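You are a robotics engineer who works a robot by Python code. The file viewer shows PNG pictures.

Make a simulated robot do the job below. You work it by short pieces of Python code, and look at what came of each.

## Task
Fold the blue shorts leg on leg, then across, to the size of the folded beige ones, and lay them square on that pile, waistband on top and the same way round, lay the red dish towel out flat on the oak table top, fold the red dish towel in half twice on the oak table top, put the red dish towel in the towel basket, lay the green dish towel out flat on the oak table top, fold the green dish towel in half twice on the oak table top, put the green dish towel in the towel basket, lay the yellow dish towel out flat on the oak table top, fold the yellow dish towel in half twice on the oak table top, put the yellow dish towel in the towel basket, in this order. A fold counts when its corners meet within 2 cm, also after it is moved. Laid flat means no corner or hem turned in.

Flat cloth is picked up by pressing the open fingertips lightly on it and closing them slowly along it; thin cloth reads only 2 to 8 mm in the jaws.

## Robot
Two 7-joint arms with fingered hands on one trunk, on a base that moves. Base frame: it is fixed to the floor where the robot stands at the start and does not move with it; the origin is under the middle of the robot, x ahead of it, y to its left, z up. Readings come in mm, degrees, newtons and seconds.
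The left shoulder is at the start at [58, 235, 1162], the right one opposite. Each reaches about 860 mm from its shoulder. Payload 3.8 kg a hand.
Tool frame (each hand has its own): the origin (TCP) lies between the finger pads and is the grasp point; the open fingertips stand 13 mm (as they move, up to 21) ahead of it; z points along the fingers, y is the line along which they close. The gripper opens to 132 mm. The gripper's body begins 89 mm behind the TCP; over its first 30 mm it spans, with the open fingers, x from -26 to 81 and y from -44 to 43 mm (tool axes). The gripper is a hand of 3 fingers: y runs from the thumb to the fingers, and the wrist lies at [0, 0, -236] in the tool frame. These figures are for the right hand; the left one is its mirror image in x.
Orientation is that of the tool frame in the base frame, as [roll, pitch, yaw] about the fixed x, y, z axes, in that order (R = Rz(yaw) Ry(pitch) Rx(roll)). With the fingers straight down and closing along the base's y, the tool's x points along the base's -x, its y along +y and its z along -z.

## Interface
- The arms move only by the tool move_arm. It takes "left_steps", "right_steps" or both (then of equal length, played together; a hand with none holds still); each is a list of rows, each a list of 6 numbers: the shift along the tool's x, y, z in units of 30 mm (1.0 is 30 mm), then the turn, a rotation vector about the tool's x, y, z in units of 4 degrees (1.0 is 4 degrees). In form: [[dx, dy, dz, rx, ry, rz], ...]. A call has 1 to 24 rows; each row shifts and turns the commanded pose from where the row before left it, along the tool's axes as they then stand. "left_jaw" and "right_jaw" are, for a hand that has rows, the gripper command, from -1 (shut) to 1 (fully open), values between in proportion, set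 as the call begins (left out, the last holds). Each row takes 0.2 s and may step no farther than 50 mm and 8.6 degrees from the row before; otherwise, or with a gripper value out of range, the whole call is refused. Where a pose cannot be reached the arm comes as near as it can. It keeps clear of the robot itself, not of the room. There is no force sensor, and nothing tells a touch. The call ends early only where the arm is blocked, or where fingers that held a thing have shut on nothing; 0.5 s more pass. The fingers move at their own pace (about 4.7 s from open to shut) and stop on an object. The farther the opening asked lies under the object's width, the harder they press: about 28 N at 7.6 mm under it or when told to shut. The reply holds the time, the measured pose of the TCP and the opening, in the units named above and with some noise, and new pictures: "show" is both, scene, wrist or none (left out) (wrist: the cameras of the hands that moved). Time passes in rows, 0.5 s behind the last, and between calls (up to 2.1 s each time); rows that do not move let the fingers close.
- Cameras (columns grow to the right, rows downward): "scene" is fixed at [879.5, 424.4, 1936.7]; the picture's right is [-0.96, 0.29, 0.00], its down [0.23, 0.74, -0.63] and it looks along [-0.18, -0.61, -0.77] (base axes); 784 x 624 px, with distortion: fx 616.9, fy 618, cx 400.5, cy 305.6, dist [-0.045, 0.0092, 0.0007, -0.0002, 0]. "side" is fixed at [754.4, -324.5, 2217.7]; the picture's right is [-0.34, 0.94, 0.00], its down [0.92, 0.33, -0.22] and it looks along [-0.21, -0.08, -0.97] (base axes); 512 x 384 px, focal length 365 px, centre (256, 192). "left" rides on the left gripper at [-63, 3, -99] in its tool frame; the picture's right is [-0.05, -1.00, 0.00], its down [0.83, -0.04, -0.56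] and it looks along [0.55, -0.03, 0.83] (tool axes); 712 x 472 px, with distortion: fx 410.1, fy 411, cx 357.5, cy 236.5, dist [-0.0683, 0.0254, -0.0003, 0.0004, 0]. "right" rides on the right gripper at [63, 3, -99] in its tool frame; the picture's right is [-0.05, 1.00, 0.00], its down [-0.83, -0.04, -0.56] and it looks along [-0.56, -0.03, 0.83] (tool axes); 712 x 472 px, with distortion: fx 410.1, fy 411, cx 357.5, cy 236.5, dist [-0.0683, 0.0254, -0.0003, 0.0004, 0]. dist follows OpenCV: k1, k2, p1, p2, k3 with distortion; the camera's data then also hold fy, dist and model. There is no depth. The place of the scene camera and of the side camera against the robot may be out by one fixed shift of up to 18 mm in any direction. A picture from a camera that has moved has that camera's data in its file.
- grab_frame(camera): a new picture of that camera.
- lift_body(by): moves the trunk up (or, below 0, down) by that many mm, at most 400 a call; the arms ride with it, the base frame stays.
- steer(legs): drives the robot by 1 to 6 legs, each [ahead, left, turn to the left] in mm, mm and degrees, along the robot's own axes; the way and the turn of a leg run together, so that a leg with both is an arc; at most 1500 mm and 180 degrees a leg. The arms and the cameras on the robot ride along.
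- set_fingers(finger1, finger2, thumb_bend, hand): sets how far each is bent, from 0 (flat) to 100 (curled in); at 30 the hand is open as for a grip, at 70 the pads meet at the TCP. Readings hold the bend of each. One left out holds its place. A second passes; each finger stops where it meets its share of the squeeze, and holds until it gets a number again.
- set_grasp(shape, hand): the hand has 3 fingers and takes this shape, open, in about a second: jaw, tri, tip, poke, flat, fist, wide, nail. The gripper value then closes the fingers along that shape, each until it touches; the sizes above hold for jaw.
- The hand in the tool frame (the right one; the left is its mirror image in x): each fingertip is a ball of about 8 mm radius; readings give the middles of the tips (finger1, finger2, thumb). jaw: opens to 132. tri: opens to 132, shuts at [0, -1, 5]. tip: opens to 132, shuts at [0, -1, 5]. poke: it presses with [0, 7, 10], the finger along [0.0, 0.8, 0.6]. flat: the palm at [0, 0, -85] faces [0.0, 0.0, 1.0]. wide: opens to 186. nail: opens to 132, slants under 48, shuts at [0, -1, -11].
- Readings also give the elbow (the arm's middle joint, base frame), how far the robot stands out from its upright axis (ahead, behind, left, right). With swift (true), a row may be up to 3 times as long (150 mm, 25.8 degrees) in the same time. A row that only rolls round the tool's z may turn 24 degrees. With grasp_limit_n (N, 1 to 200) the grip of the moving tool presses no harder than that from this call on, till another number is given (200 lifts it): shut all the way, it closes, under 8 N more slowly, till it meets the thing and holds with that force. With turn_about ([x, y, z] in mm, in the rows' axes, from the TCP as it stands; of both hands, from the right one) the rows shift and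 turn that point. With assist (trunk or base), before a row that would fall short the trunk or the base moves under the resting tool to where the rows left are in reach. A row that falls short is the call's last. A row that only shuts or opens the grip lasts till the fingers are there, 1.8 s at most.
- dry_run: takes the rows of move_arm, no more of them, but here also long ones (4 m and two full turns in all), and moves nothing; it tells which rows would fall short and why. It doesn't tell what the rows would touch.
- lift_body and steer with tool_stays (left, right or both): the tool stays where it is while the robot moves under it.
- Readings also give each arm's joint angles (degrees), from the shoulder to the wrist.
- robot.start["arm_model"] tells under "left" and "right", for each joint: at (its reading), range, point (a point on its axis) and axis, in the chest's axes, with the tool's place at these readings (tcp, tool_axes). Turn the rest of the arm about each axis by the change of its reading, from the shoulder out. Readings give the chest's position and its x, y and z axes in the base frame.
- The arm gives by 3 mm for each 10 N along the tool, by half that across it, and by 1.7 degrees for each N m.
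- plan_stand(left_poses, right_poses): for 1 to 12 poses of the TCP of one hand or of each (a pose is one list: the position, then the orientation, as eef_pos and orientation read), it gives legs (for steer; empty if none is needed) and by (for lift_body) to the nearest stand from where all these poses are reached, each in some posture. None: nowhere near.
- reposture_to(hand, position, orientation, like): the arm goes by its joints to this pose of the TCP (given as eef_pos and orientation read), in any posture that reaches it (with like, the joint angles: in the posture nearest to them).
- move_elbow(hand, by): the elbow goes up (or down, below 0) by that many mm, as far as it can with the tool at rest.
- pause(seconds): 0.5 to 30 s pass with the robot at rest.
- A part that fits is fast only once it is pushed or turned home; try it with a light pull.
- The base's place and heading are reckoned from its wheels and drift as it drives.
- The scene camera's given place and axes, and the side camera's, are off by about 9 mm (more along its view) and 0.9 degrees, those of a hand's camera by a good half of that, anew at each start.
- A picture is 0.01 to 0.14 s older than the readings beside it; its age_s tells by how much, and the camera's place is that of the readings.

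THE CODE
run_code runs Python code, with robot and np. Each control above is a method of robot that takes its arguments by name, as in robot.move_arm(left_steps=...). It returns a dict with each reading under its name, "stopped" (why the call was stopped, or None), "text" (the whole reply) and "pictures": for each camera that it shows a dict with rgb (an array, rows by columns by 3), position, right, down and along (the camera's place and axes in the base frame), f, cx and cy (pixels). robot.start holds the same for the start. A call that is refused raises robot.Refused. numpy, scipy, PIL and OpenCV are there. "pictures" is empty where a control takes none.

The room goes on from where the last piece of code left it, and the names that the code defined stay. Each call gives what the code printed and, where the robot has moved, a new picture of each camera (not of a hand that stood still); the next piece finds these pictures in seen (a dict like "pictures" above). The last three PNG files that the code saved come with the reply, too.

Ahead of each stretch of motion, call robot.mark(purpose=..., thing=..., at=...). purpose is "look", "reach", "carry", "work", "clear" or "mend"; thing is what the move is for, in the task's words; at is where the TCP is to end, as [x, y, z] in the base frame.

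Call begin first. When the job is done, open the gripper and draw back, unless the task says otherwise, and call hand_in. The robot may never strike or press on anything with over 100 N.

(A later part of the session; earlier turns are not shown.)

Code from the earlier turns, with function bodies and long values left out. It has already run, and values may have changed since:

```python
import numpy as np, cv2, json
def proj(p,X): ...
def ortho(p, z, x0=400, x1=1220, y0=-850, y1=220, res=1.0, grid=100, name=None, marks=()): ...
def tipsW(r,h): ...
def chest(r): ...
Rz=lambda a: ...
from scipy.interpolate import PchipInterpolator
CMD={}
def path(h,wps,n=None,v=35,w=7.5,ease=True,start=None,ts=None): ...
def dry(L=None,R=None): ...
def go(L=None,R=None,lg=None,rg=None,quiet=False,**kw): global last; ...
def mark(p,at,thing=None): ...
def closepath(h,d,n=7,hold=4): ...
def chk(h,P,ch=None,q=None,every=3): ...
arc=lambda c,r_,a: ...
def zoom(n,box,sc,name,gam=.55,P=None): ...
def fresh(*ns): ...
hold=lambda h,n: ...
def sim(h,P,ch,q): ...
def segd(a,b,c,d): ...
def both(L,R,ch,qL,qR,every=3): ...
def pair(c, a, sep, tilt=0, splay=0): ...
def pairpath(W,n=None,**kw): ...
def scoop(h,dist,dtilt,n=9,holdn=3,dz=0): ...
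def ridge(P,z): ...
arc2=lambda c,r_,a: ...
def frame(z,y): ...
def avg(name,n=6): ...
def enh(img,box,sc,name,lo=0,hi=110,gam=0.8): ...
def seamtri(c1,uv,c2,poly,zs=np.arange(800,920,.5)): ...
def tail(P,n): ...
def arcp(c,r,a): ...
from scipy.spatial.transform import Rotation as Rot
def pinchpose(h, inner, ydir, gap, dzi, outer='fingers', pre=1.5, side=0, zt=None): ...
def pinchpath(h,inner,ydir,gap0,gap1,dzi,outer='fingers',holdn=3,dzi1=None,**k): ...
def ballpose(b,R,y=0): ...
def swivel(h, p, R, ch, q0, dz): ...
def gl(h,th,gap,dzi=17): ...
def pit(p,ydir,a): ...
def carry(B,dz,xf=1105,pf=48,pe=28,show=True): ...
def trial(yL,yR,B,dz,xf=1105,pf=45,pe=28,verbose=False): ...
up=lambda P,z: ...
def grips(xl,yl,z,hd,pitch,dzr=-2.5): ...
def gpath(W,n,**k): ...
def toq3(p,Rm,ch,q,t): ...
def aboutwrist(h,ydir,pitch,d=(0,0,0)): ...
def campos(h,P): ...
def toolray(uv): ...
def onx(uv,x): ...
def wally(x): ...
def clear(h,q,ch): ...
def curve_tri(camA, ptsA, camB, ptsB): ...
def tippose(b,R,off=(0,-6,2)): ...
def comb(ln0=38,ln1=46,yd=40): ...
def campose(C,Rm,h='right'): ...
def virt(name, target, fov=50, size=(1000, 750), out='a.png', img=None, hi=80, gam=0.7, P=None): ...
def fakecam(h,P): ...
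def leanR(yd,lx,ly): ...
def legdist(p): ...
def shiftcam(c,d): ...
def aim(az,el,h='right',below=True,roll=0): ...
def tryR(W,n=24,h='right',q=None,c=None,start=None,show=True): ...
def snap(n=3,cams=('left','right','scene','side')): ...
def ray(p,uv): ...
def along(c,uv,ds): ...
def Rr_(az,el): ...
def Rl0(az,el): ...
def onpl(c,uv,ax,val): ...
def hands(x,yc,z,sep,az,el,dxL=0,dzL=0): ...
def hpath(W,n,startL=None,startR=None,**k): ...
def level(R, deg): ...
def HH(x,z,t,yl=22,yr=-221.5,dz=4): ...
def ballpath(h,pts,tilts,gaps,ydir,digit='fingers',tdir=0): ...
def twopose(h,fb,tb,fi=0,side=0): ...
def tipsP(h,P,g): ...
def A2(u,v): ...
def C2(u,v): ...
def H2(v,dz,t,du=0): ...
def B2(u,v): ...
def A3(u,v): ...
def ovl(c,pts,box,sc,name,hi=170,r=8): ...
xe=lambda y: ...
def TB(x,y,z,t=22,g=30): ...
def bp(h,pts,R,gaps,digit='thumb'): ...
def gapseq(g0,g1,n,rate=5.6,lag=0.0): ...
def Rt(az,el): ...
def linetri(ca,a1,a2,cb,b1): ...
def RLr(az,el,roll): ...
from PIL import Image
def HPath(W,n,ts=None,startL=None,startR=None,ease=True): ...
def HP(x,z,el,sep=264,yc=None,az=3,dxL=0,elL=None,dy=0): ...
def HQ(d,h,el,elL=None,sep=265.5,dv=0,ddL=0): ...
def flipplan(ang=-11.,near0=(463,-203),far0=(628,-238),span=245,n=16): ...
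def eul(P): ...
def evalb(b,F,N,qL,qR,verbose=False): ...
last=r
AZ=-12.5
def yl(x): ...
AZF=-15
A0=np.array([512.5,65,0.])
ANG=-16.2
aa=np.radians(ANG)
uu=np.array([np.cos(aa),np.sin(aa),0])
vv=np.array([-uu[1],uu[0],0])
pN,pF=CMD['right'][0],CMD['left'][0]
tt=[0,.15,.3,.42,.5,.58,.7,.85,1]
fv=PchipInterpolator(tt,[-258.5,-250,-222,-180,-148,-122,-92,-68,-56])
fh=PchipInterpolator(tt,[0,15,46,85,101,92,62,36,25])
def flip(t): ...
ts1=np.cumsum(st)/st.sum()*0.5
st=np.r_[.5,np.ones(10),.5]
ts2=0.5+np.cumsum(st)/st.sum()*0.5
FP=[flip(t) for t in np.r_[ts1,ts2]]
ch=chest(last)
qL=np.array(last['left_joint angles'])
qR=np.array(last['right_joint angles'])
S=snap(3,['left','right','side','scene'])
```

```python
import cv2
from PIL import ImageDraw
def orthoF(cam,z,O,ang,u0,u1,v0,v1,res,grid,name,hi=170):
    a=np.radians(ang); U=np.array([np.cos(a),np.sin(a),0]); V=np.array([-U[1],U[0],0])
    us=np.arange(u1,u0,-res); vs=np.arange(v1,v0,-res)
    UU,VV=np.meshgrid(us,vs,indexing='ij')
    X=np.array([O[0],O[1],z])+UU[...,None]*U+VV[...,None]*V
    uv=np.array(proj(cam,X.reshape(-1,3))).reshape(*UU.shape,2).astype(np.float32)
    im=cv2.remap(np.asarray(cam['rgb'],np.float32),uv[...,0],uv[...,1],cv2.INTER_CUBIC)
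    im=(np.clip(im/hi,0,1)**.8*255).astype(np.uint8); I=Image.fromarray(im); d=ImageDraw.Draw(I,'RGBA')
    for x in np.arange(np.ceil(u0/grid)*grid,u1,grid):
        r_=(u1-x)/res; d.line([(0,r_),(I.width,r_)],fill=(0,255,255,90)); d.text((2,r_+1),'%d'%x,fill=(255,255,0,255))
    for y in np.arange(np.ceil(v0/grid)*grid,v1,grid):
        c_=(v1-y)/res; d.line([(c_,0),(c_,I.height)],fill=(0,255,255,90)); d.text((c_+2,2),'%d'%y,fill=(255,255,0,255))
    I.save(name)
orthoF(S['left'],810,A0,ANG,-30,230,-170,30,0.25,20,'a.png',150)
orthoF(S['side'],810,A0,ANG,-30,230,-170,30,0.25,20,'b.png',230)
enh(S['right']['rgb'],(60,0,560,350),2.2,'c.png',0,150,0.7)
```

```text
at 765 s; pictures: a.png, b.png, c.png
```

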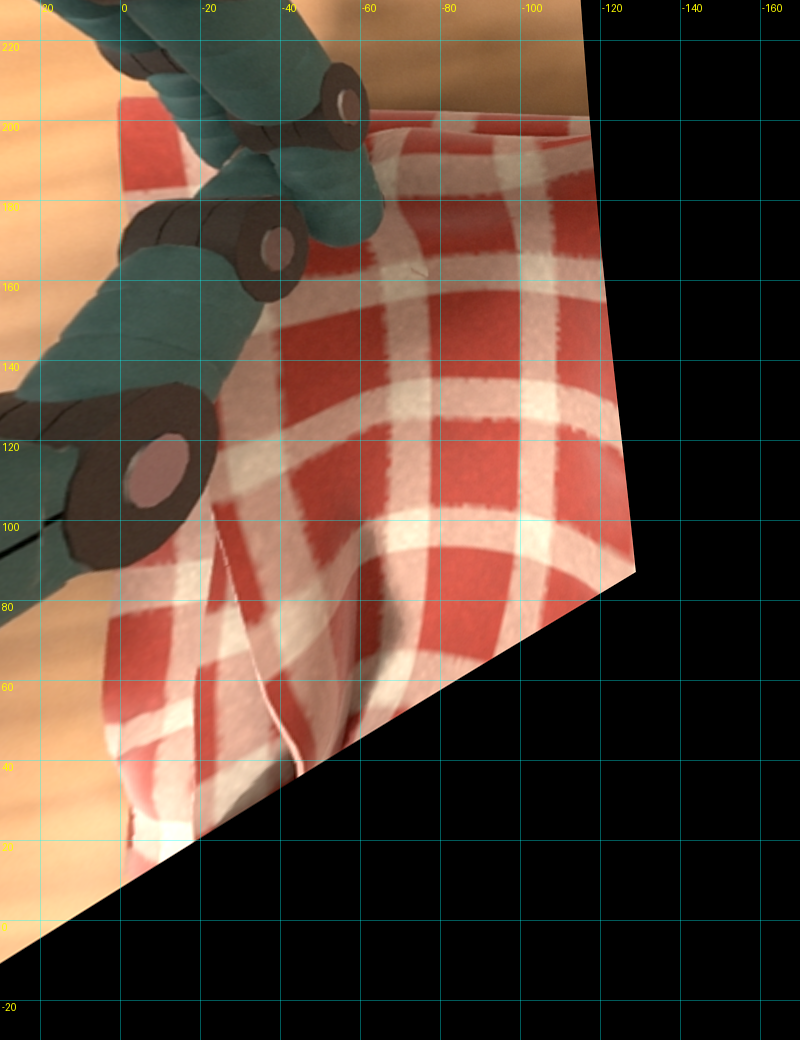

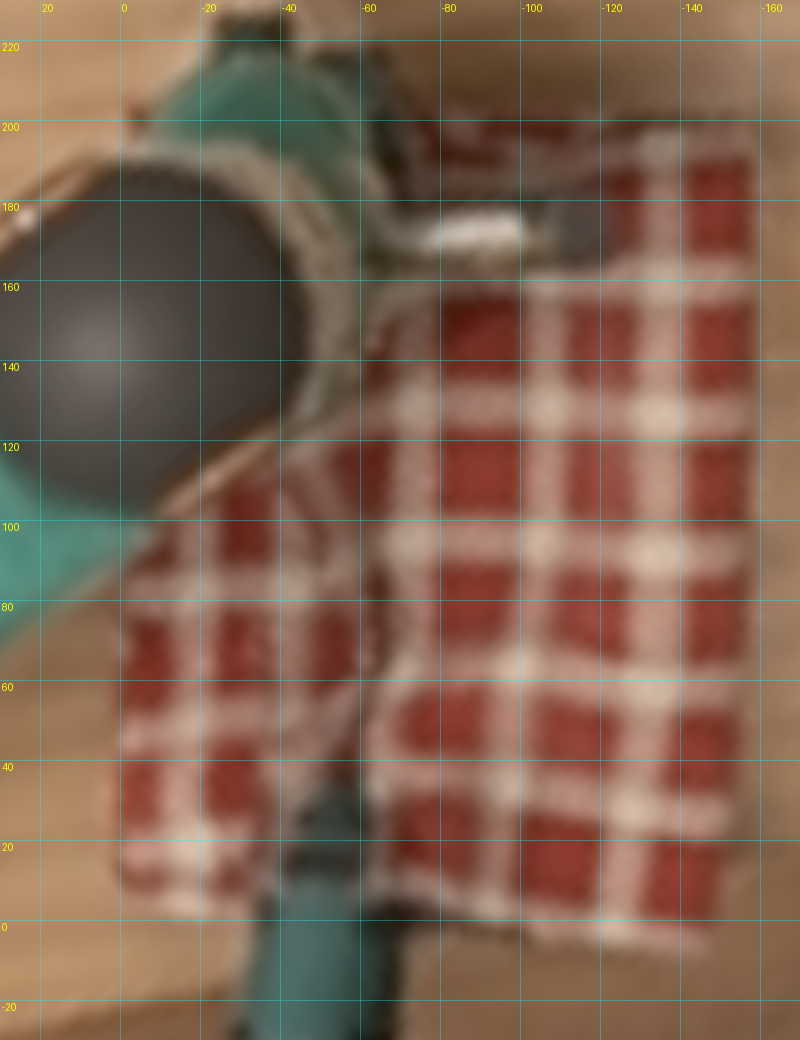

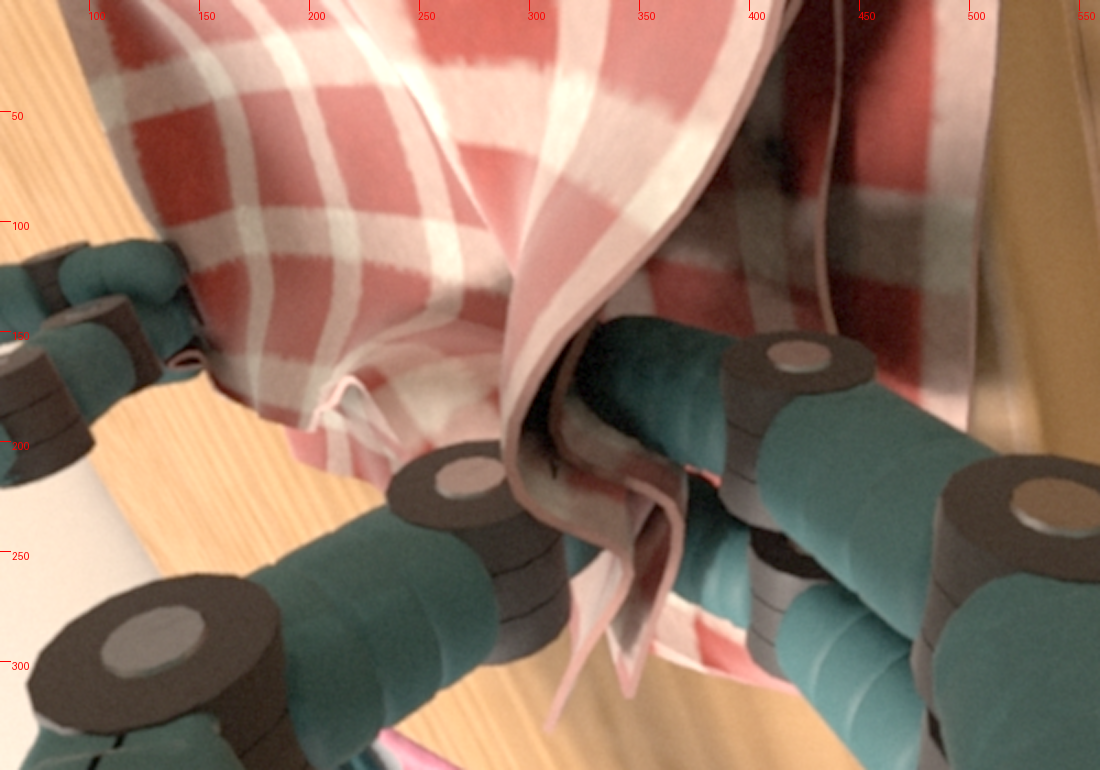

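```python
pN,RNn=CMD['right']; pF,RFf=CMD['left']
PR=path('right',[(pN+vv*17+[0,0,-2],RNn@Rz(-4))],n=5); PL=path('left',[(pF+vv*24+[0,0,-3],RFf)],n=5)
go(PL,PR)
print(last['right_fingertips'],last['left_fingertips'])
S=snap(4,['left','right','side','scene'])
orthoF(S['left'],810,A0,ANG,-30,230,-170,30,0.25,20,'a.png',150)
orthoF(S['side'],810,A0,ANG,-30,230,-170,30,0.25,20,'b.png',230)
enh(S['right']['rgb'],(60,0,560,350),2.2,'c.png',0,150,0.7)
```

```text
t 766.3 stopped None base [59.1, 20.9, -29.3] chest [73.9, 9.2, 1146.1] trunk [-442.0, 40.0]
  left [680.5, -18.2, 831.9] [180.0, 0.2, 76.0] gap 0.0 q [  84.   61.  -70.   82.  -94.   81. -126.] el [ 546.  245. 1118.]
  right [526.9, 20.9, 825.2] [-138.2, 2.8, -109.3] gap 0.0 q [ 120.   -7. -105.   85.   54.  -71.  -55.] el [ 321. -178. 1167.]
  err left [ 0.5 -0.2  0.6] [-0.2  0.   0.2] gap 0.0 tipz [830.6 828.  831. ]
  err right [0.3 0.6 0.2] [ 0.2  0.1 -0.1] gap 0.0 tipz [820.7 818.5 826.5]
[[11.6, 0.6, 4.8], [-11.1, 3.9, 6.3], [-0.1, -6.0, 3.6]] [[-12.2, -5.0, 1.3], [12.4, 10.2, 3.9], [0.2, 2.4, 0.9]]
at 766 s; pictures: scene, right, left, side, a.png, b.png, c.png
```

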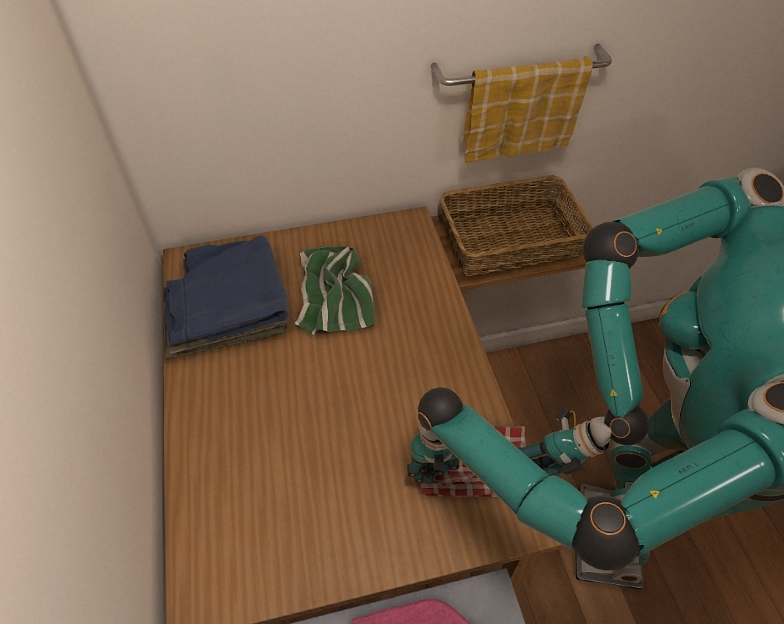

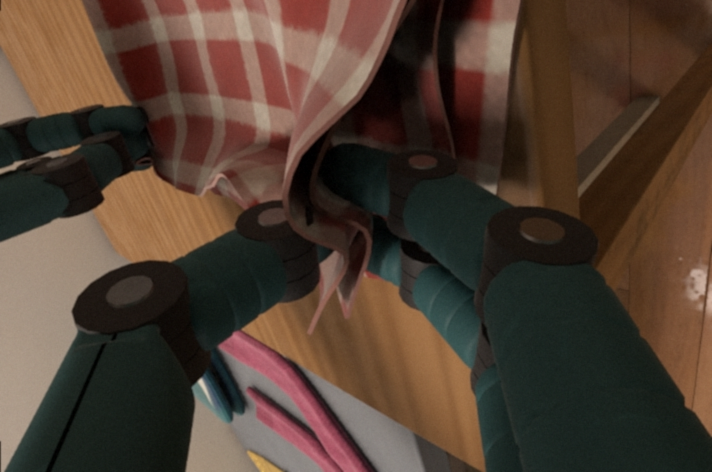

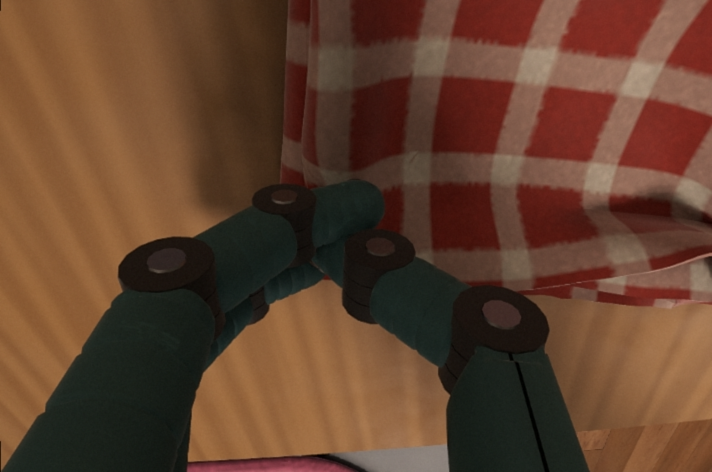

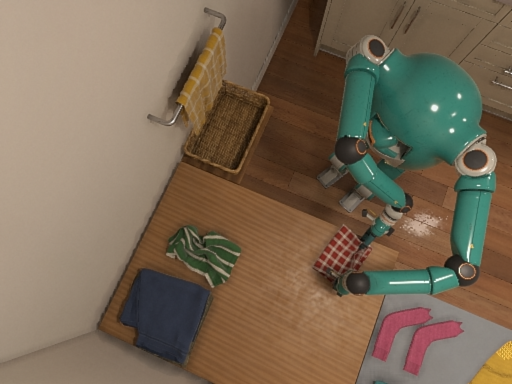

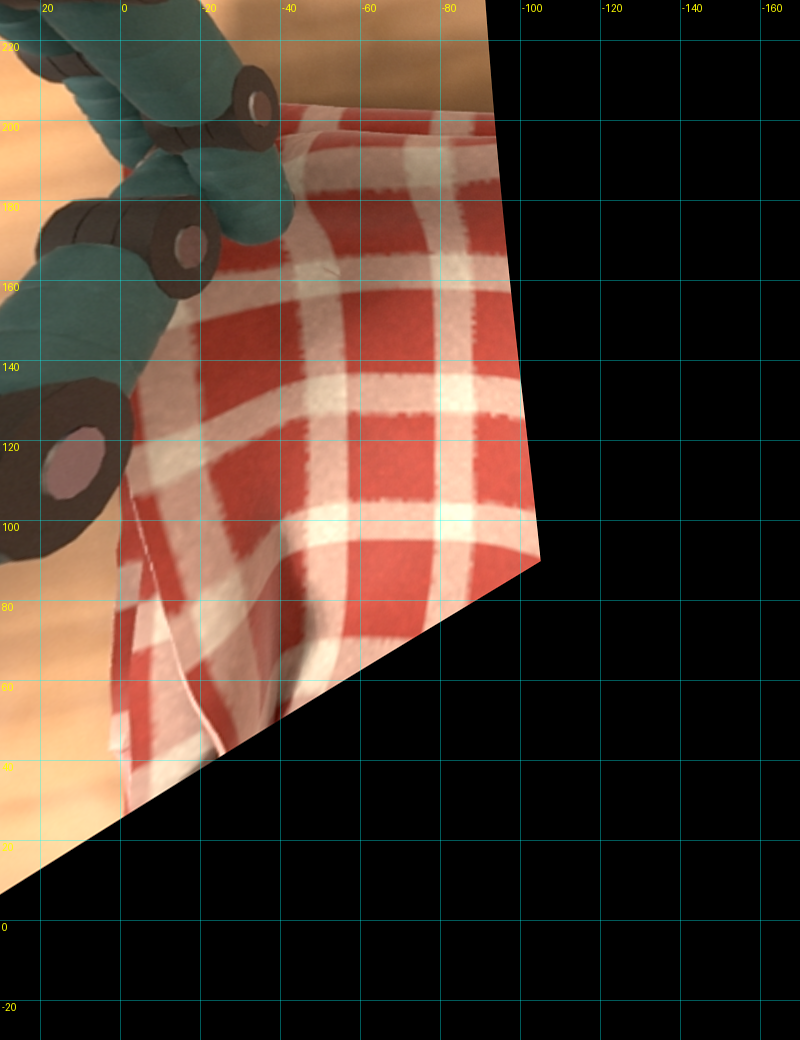

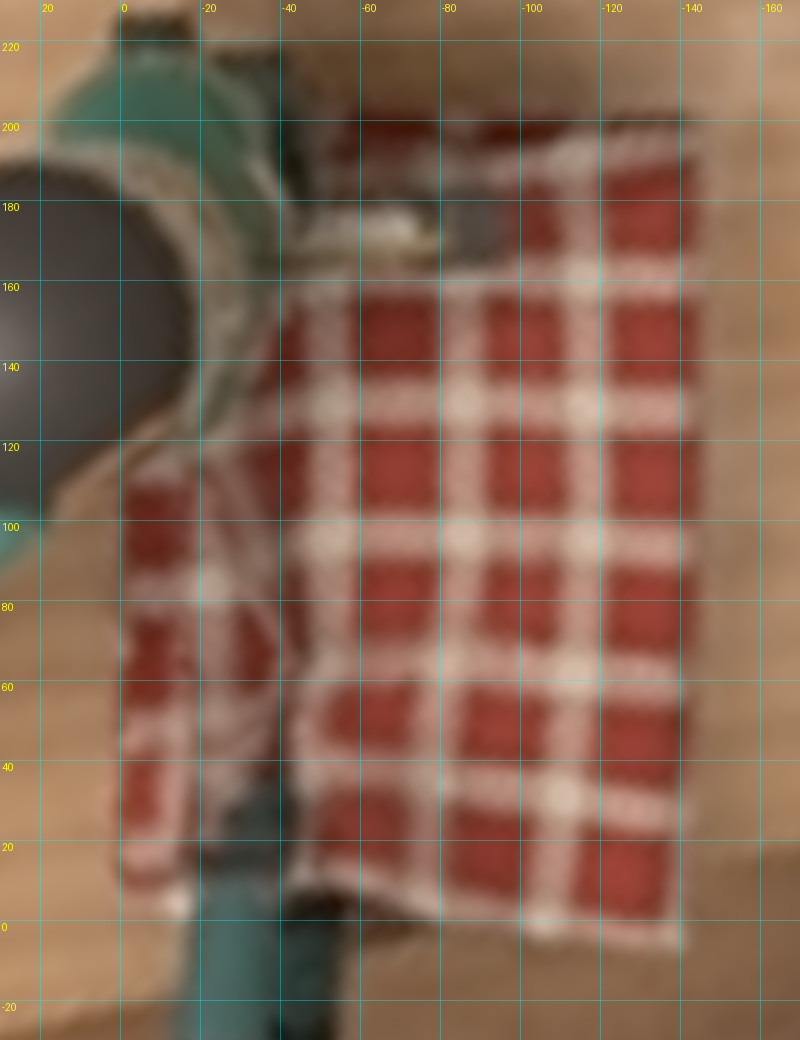

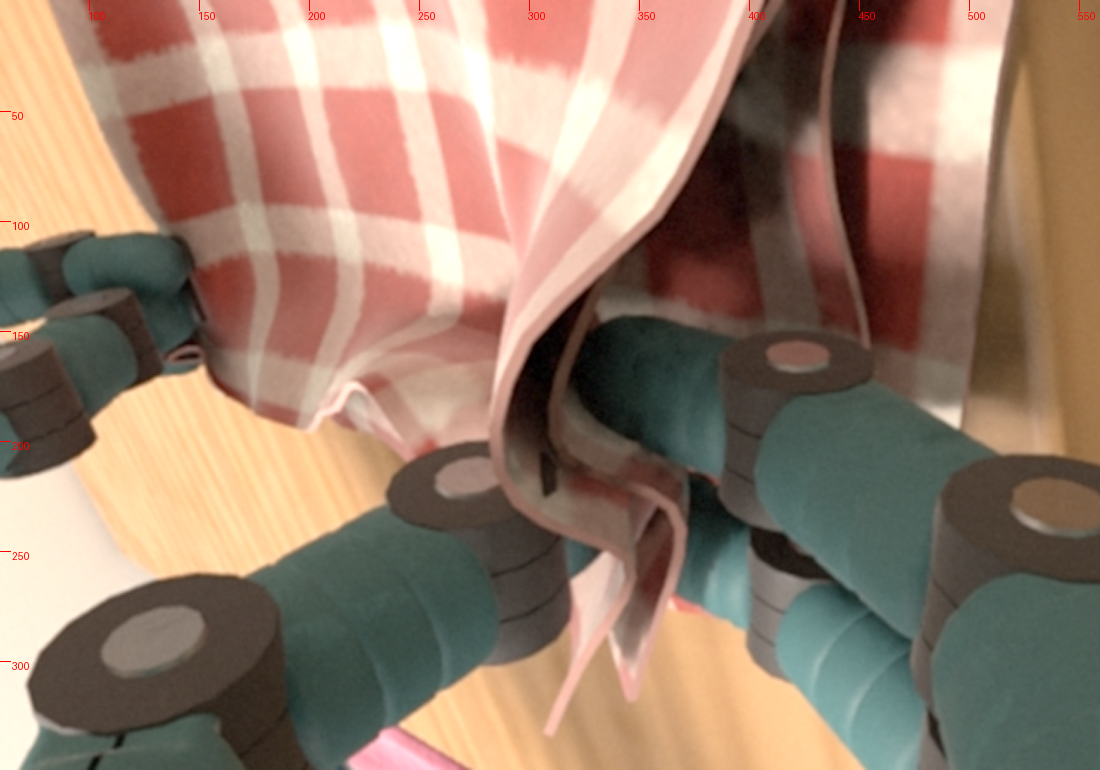

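```python
pN,RNn=CMD['right']; pF,RFf=CMD['left']
n1,n2=8,8
gg=np.r_[gapseq(-9,26,n1,lag=0.3),[26]*n2]
s1=np.cumsum(np.r_[.3,.6,np.ones(n1-2)]);s1/=s1[-1]
s2=np.cumsum(np.r_[np.ones(n2-1),.5]);s2/=s2[-1]
bN=pN+RNn@np.array([0,(-9/2+8.3),4.6]); print(bN)
els=np.r_[-48-30*s1,-78-8*s2]; rolls=np.r_[-176-4*s1,[-180]*n2]
pts=[bN+np.array([0,0,817.5-bN[2]])*k-uu*10*k+vv*4*k for k in s1]; pts+=[pts[-1]-uu*70*k+vv*16*k for k in s2]
PR=bp('right',pts,[Rt(ANG,e)@Rz(r_) for e,r_ in zip(els,rolls)],gg,digit='fingers')
PL=path('left',[(pF+vv*8+uu*1+[0,0,-2],RFf)],n=3,ease=False); PL+= [PL[-1]]*(n1+n2-3)
for i in (0,3,7,11,15):
    T=tipsP('right',PR[i],gg[i]); print(i,[[round((t-A0)@uu),round((t-A0)@vv),round(t[2])] for t in T])
ch=chest(last); qL=np.array(last['left_joint angles']); qR=np.array(last['right_joint angles'])
both(PL,PR,ch,qL,qR,4)
if dry(PL,PR):
    mark('clear',list(PR[-1][0].round()))
    go(PL[:n1],PR[:n1],rg=26)
    S=snap(3,['left','right','side','scene'])
    orthoF(S['left'],810,A0,ANG,-30,230,-170,30,0.25,20,'a.png',150)
    orthoF(S['right'],806,A0,ANG,-30,230,-170,30,0.25,20,'b.png',150)
```

```text
[526.9  20.5 819. ]
0 [[26, -51, 819], [27, -27, 820], [35, -39, 827]]
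3 [[22, -49, 818], [23, -25, 819], [47, -38, 833]]
7 [[17, -47, 817], [17, -23, 817], [58, -35, 827]]
11 [[-21, -38, 817], [-21, -14, 817], [22, -26, 823]]
15 [[-53, -31, 817], [-53, -7, 817], [-11, -19, 821]]
0 L 0 [681. -16. 831.] [  84.   61.  -70.   82.  -94.   81. -126.] R 0 [528.  20. 826.] [ 120.   -6. -105.   85.   55.  -70.  -56.] elR [ 321. -181. 1169.] d 244
4 L 0 [683. -11. 829.] [  83.   61.  -70.   82.  -94.   80. -126.] R 0 [535.  20. 830.] [118.  -3. -99.  75.  73. -66. -79.] elR [ 322. -199. 1167.] d 195
8 L 0 [683. -11. 829.] [  83.   61.  -70.   82.  -94.   80. -126.] R 0 [529.  26. 826.] [114.  -5. -93.  63.  88. -70. -99.] elR [ 322. -195. 1147.] d 154
12 L 0 [683. -11. 829.] [  83.   61.  -70.   82.  -94.   80. -126.] R 0 [496.  45. 825.] [114.  -5. -92.  66.  90. -71. -97.] elR [ 322. -192. 1146.] d 162
15 L 0 [683. -11. 829.] [  83.   61.  -70.   82.  -94.   80. -126.] R 0 [476.  56. 824.] [113.  -6. -91.  68.  92. -72. -96.] elR [ 321. -190. 1145.] d 167
every row is in reach
t 768.3 stopped None base [59.1, 20.9, -29.3] chest [74.1, 9.1, 1146.0] trunk [-442.0, 40.0]
  left [683.6, -10.8, 829.2] [180.0, 0.1, 76.0] gap 0.0 q [  83.   61.  -70.   82.  -94.   80. -126.] el [ 545.  250. 1117.]
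  right [536.7, 22.0, 826.8] [-168.4, 0.1, -106.3] gap 26.9 q [ 113.   -5.  -92.   62.   86.  -70. -100.] el [ 322. -196. 1145.]
  err left [ 0.4 -0.2 -0. ] [-0.1  0.   0.2] gap 0.0 tipz [827.9 825.3 828.3]
  err right [-0.8  0.4  0.4] [ 0.2  0.4 -0.1] gap 26.9 tipz [817.2 817.5 828.1]
at 768 s; pictures: scene, right, left, side, a.png, b.png
```

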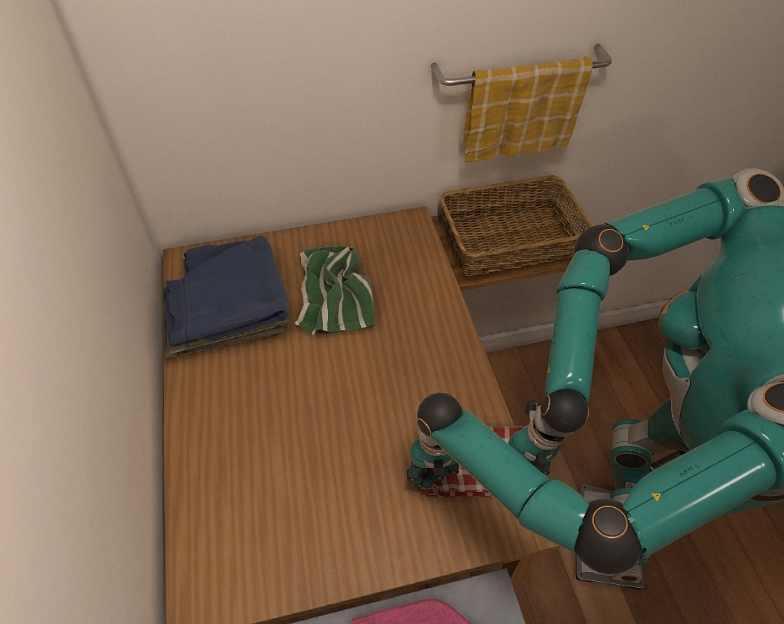

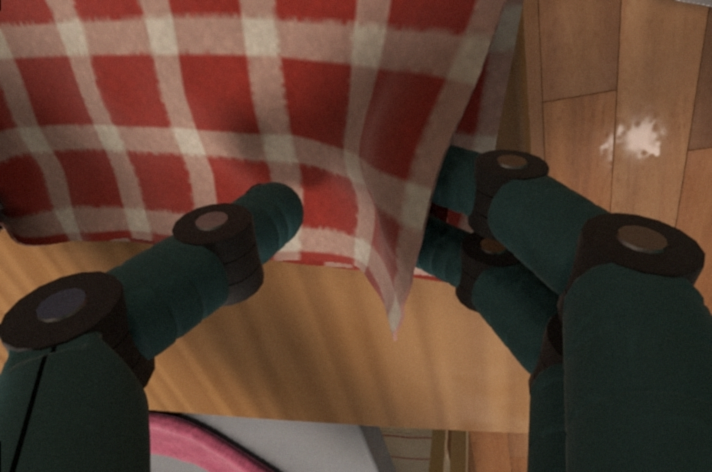

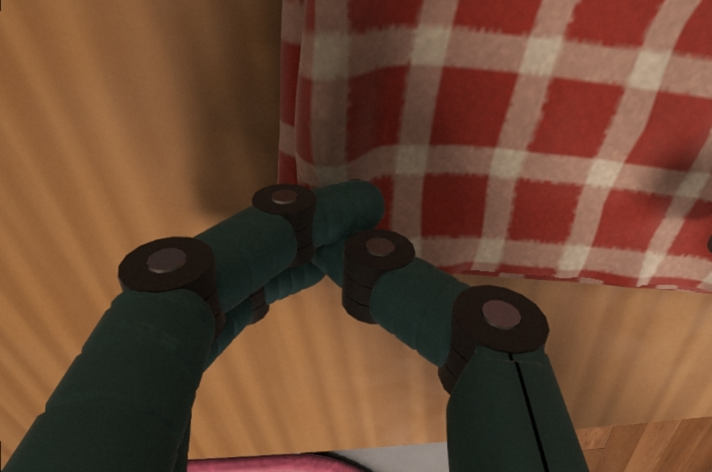

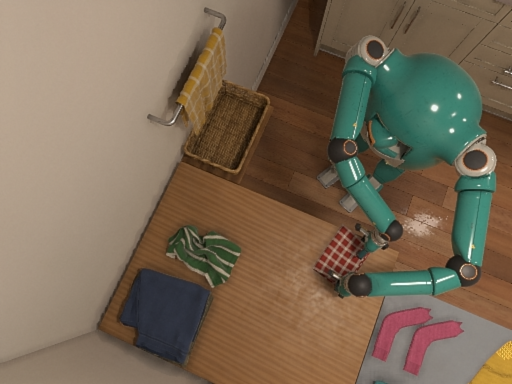

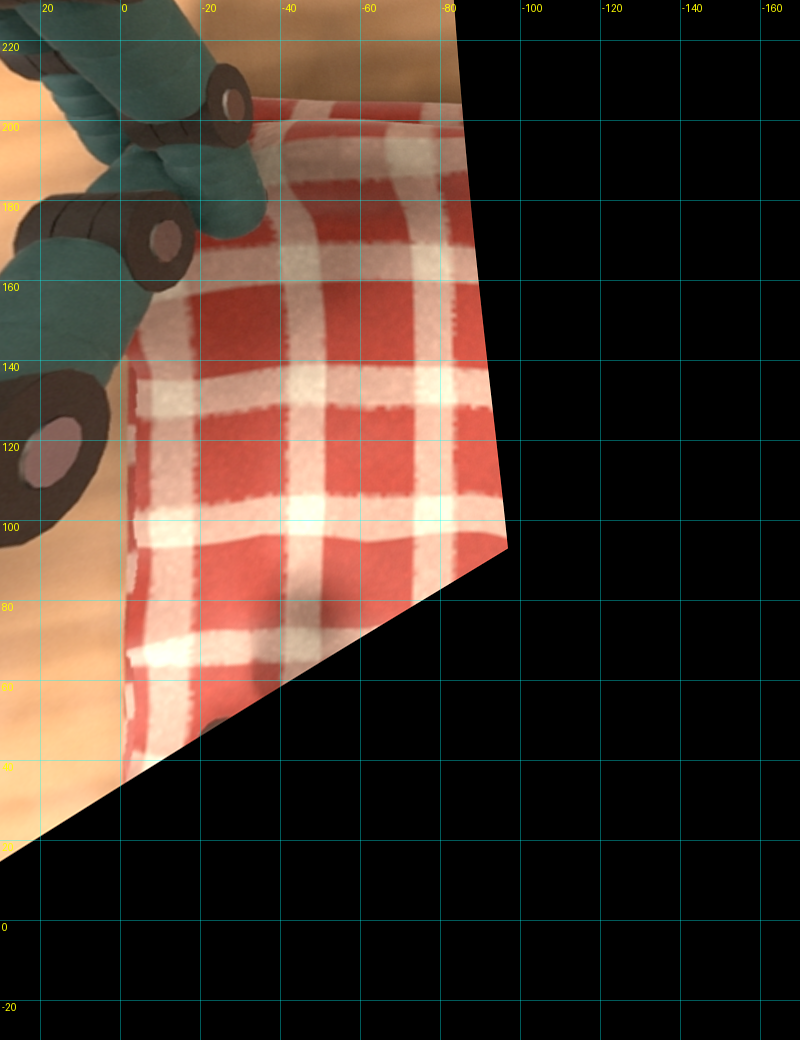

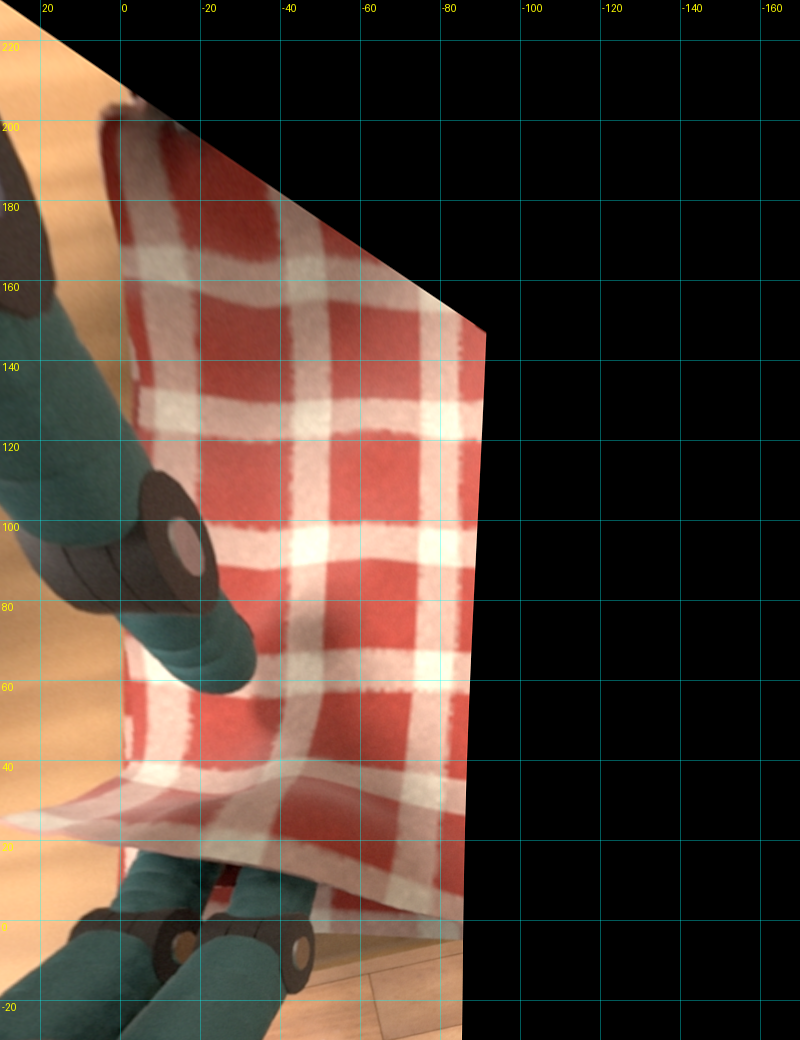

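```python
p0=PR[n1-1]; bN=p0[0]+p0[1]@np.array([0,26/2+8.3,4.6])
s2=np.cumsum(np.r_[.6,np.ones(5),.6]);s2/=s2[-1]
pts=[bN-uu*72*k+vv*10*k+[0,0,-1*k] for k in s2]; els=list(-78-9.5*np.minimum(1,s2*1.6))
PR2=bp('right',pts,[Rt(ANG,e)@Rz(-180) for e in els],[26]*len(pts),digit='fingers')
PR2+=path('right',[(PR2[-1][0]-uu*25+[0,0,35],PR2[-1][1]@Rz(8))],n=4,start=PR2[-1],ease=False)
pF,RFf=CMD['left']
PL2=[(pF,RFf)]*2+[(pF+uu*d+[0,0,z],RFf) for d,z in((1,0),(2,1),(4,3),(5,9))]
PL2+=path('left',[(pF+uu*-10+[0,0,55],RFf@Rz(-30))],n=len(PR2)-len(PL2),start=PL2[-1],ease=False)
print(dry(PL2,PR2))
go(PL2,PR2,lg=16)
S=snap(4,['left','right','side','scene'])
orthoF(S['left'],808,A0,ANG,-30,230,-170,30,0.25,20,'a.png',150)
orthoF(S['right'],806,A0,ANG,-30,230,-170,30,0.25,20,'b.png',150)
```

```text
every row is in reach
True
t 771.0 stopped None base [59.1, 20.9, -29.3] chest [73.7, 9.3, 1146.5] trunk [-442.0, 40.0]
  left [674.1, -7.5, 883.7] [179.9, 0.2, 106.0] gap 14.8 q [ 86.  65. -68.  87. -91.  86. -94.] el [ 544.  262. 1142.]
  right [447.7, 58.1, 856.6] [-177.5, 0.3, -114.3] gap 26.9 q [116.  -2. -88.  76.  94. -75. -83.] el [ 323. -205. 1167.]
  err left [ 0.5  0.3 -0.5] [-0.2 -0.2  0.2] gap 14.8 tipz [877.1 877.7 880. ]
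  err right [-0.6  0.2 -0.4] [-0.1 -0.  -0.1] gap 26.9 tipz [850.2 850.6 854.4]
at 771 s; pictures: scene, right, left, side, a.png, b.png
```

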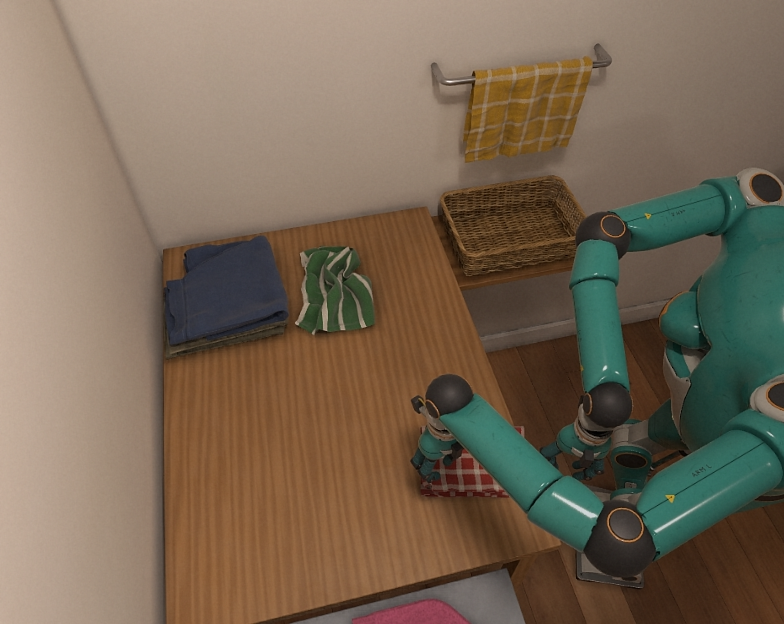

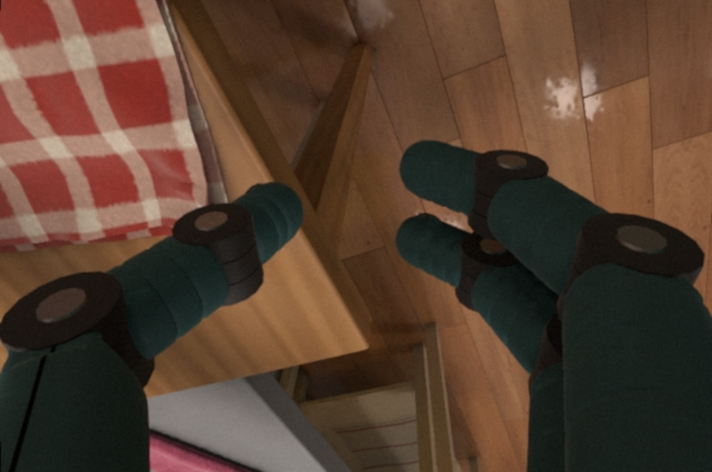

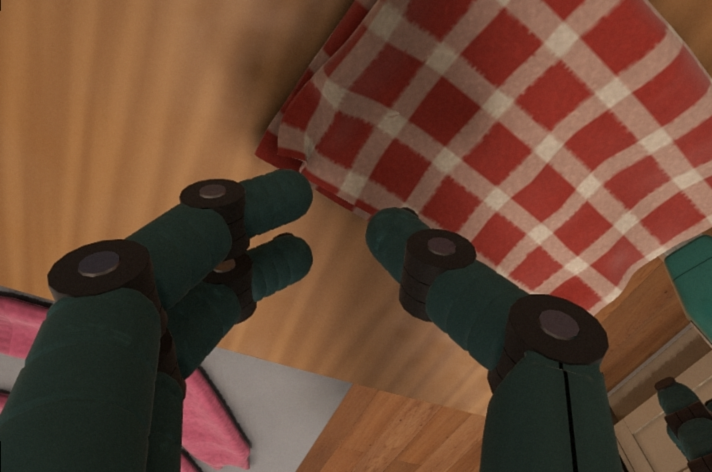

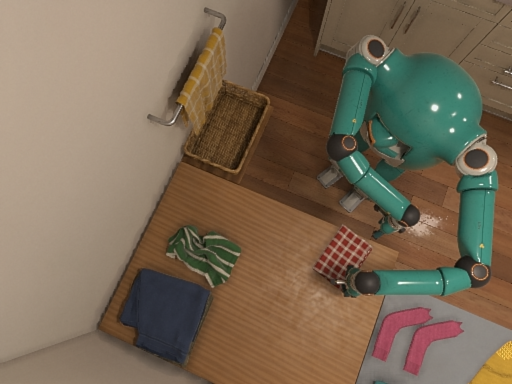

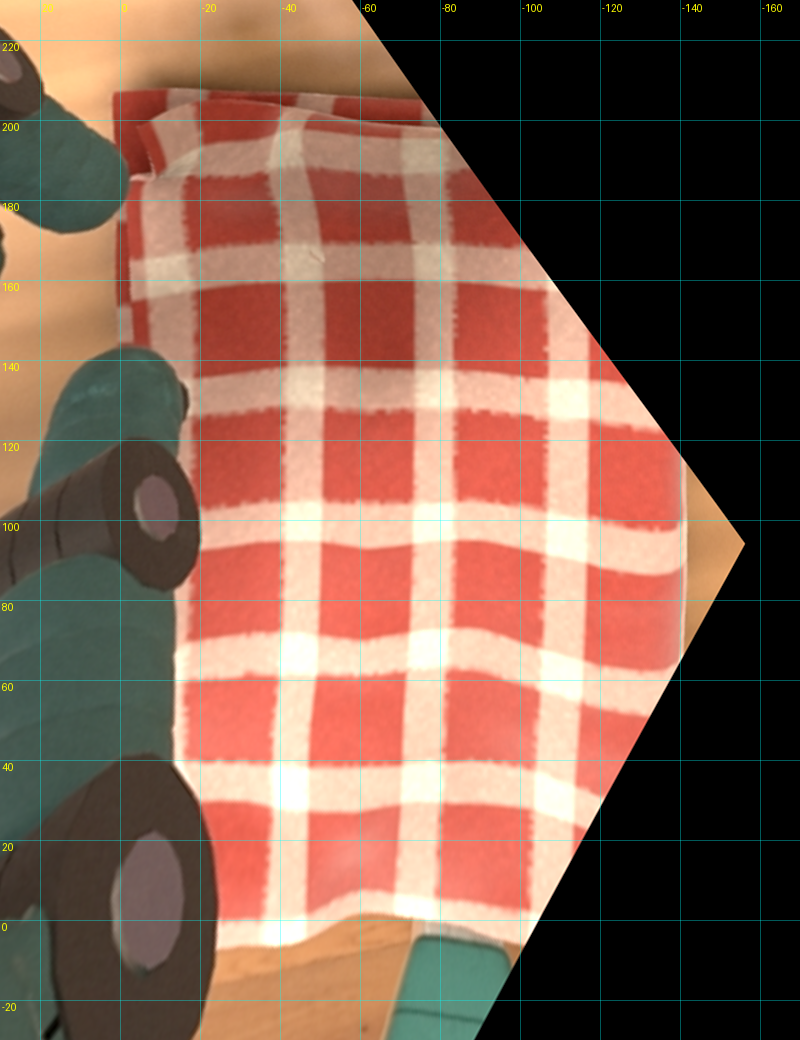

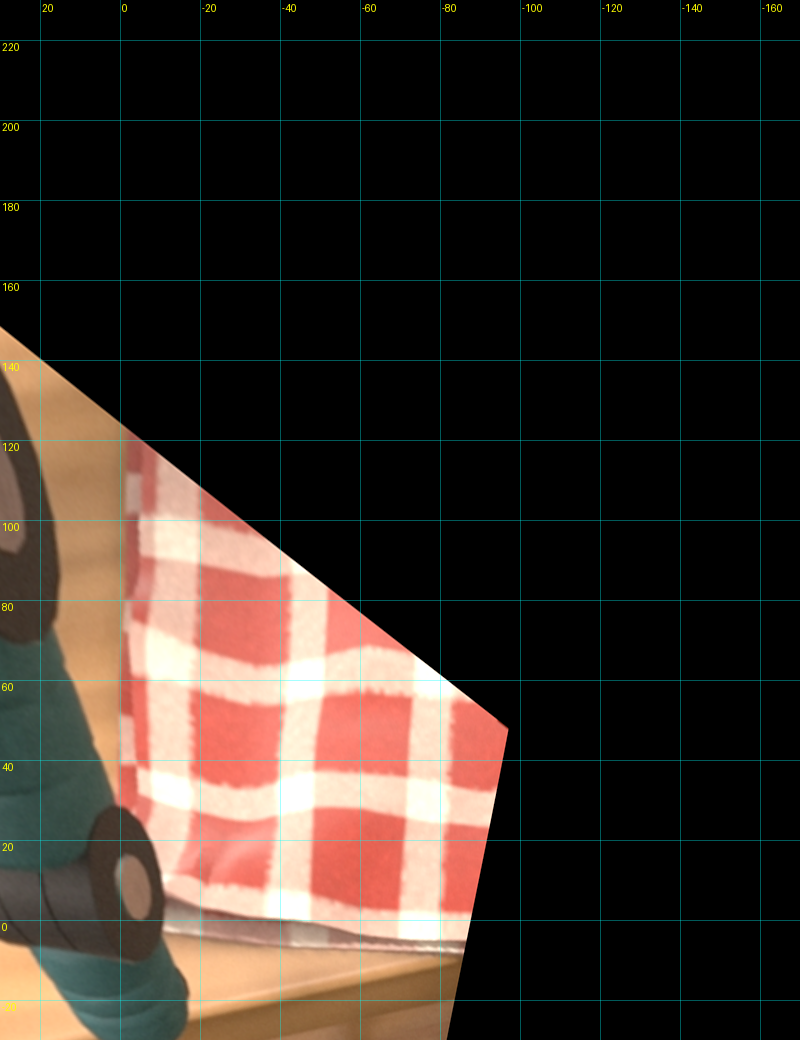

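```python
S=snap(8,['left','right','side','scene'])
enh(S['side']['rgb'],(310,220,385,290),12,'a.png',0,230,0.9)
enh(S['left']['rgb'],(540,220,700,340),6,'b.png',0,170,0.8)
enh(S['right']['rgb'],(90,90,290,270),5,'c.png',0,170,0.8)
```

```text
at 771 s; pictures: a.png, b.png, c.png
```

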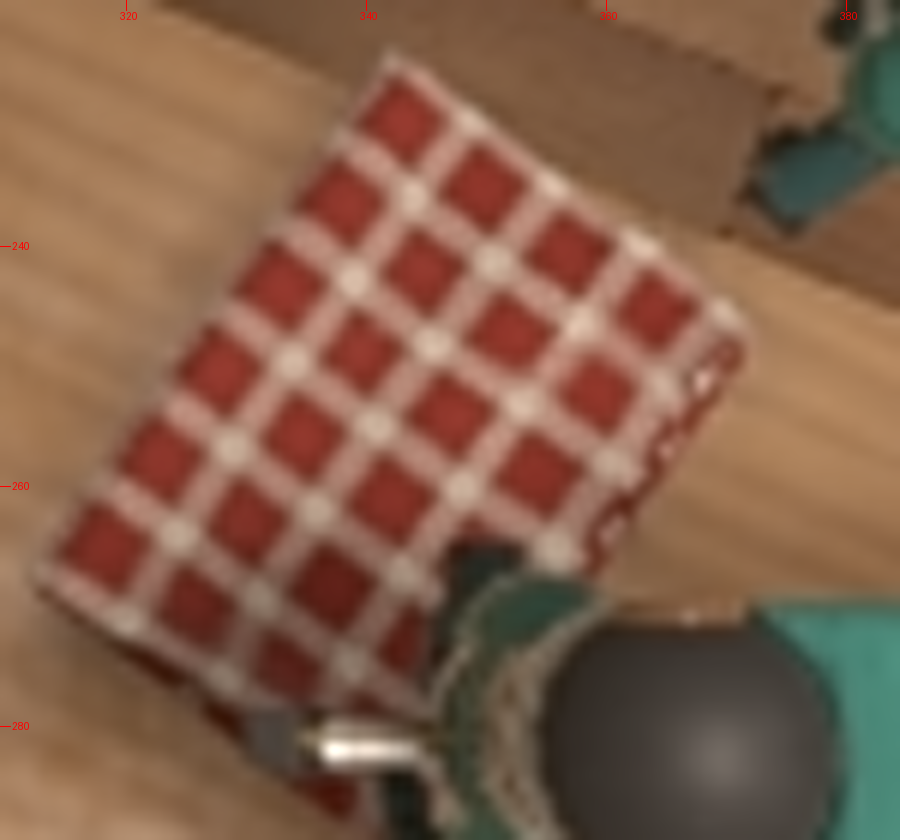

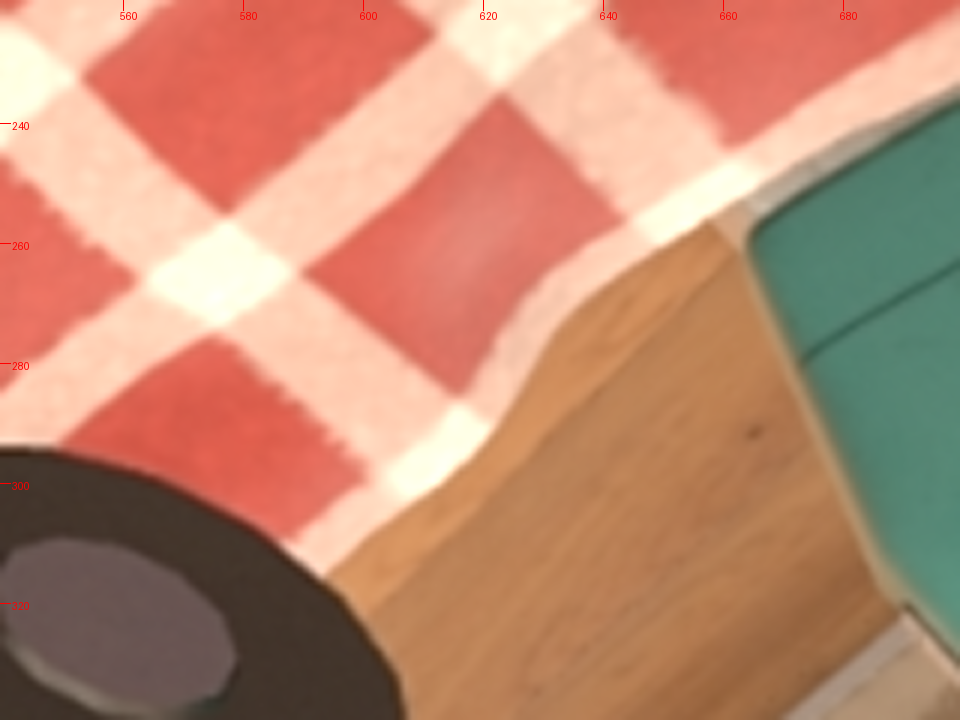

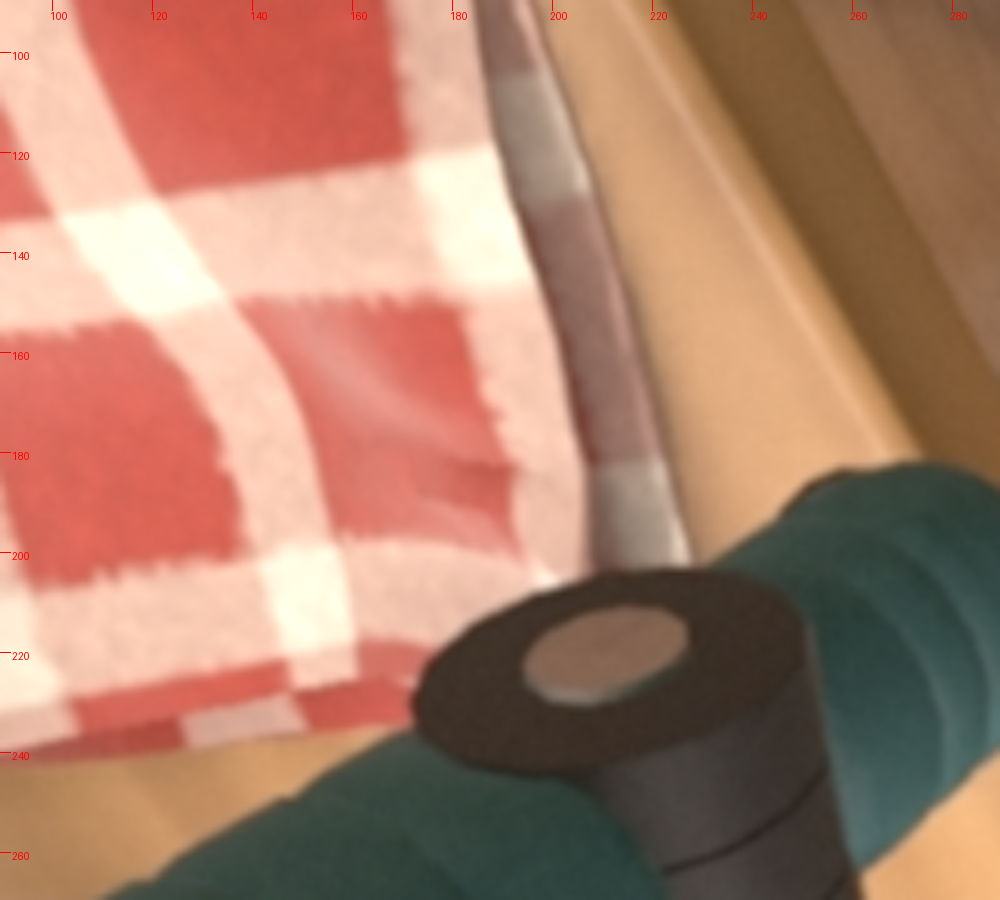

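```python
ch=chest(last); qL=np.array(last['left_joint angles']); qR=np.array(last['right_joint angles'])
tb=np.array([405,12,762.]); RN=Rt(-5,-20)
end=bp('right',[tb],RN,[56])[0]
p0,R0=CMD['right']
n=24
s=np.cumsum(np.r_[.7,np.ones(n-2),.7]);s/=s[-1]
fp=PchipInterpolator([0,.45,1],np.array([p0,[405,25,850],end[0]]))
PR=[(fp(k),Rt(ANG+(-5-ANG)*k,-87.5+67.5*k)@Rz(-172*(1-k))) for k in s]
print(max(np.degrees(Rot.from_matrix(a[1].T@b[1]).magnitude()) for a,b in zip([CMD['right']]+PR,PR)))
pp=A0+uu*85+vv*-62
RP=RLr(ANG,-90,-180)@Rz(180)
PL=path('left',[(pp+[0,0,850],RP)],n=8); PL+=[PL[-1]]*(n-8)
both(PL,PR,ch,qL,qR,3)
print(dry(PL,PR))
```

```text
7.730812663153539
0 L 0 [667.  -9. 882.] [ 86.  65. -68.  88. -91.  86. -95.] R 0 [444.  55. 857.] [117.  -1. -89.  80.  92. -74. -75.] elR [ 323. -209. 1173.] d 195
3 L 0 [625. -13. 867.] [  84.   66.  -68.   98.  -93.   84. -101.] R 0 [426.  44. 856.] [120.   1. -92.  93.  83. -71. -40.] elR [ 322. -218. 1192.] d 223
6 L 0 [584. -18. 852.] [  83.   66.  -69.  106.  -95.   82. -107.] R 0 [412.  34. 854.] [121.   2. -94. 103.  72. -73.  -7.] elR [ 321. -218. 1199.] d 238
9 L 0 [577. -18. 850.] [  83.   66.  -70.  107.  -96.   82. -108.] R 0 [405.  26. 851.] [120.   1. -96. 109.  60. -79.  24.] elR [ 322. -215. 1188.] d 264
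12 L 0 [577. -18. 850.] [  83.   66.  -70.  107.  -96.   82. -108.] R 0 [405.  22. 846.] [116.  -1. -99. 113.  48. -87.  50.] elR [ 323. -212. 1163.] d 284
15 L 0 [577. -18. 850.] [  83.   66.  -70.  107.  -96.   82. -108.] R 0 [406.  17. 837.] [ 110.   -3. -102.  114.   36.  -96.   74.] elR [ 321. -211. 1125.] d 301
18 L 0 [577. -18. 850.] [  83.   66.  -70.  107.  -96.   82. -108.] R 0 [407.  14. 824.] [ 103.   -5. -108.  113.   22. -103.   95.] elR [ 314. -212. 1083.] d 315
21 L 0 [577. -18. 850.] [  83.   66.  -70.  107.  -96.   82. -108.] R 0 [410.  12. 808.] [  95.   -6. -114.  110.    7. -107.  115.] elR [ 300. -214. 1039.] d 326
23 L 0 [577. -18. 850.] [  83.   66.  -70.  107.  -96.   82. -108.] R 0 [413.  11. 798.] [  90.   -7. -117.  106.   -2. -108.  125.] elR [ 290. -217. 1014.] d 333
right hand would fall short: row 14, 15, 16, 17, 18, 19, 20, 21, 22, 23, 24 (row 14: the arm would meet the robot's body; short by 3.0 mm and 6.0 degrees; no clear posture reaches the last pose from here; it does with the base -71.0 mm ahead and 71.0 to the left; it does with the tool turned by [5.0, 0.0, 14.0] degrees about the base axes; with assist the robot looks for a place from which the rows are in reach)
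False
at 771 s; pictures: scene, side
```

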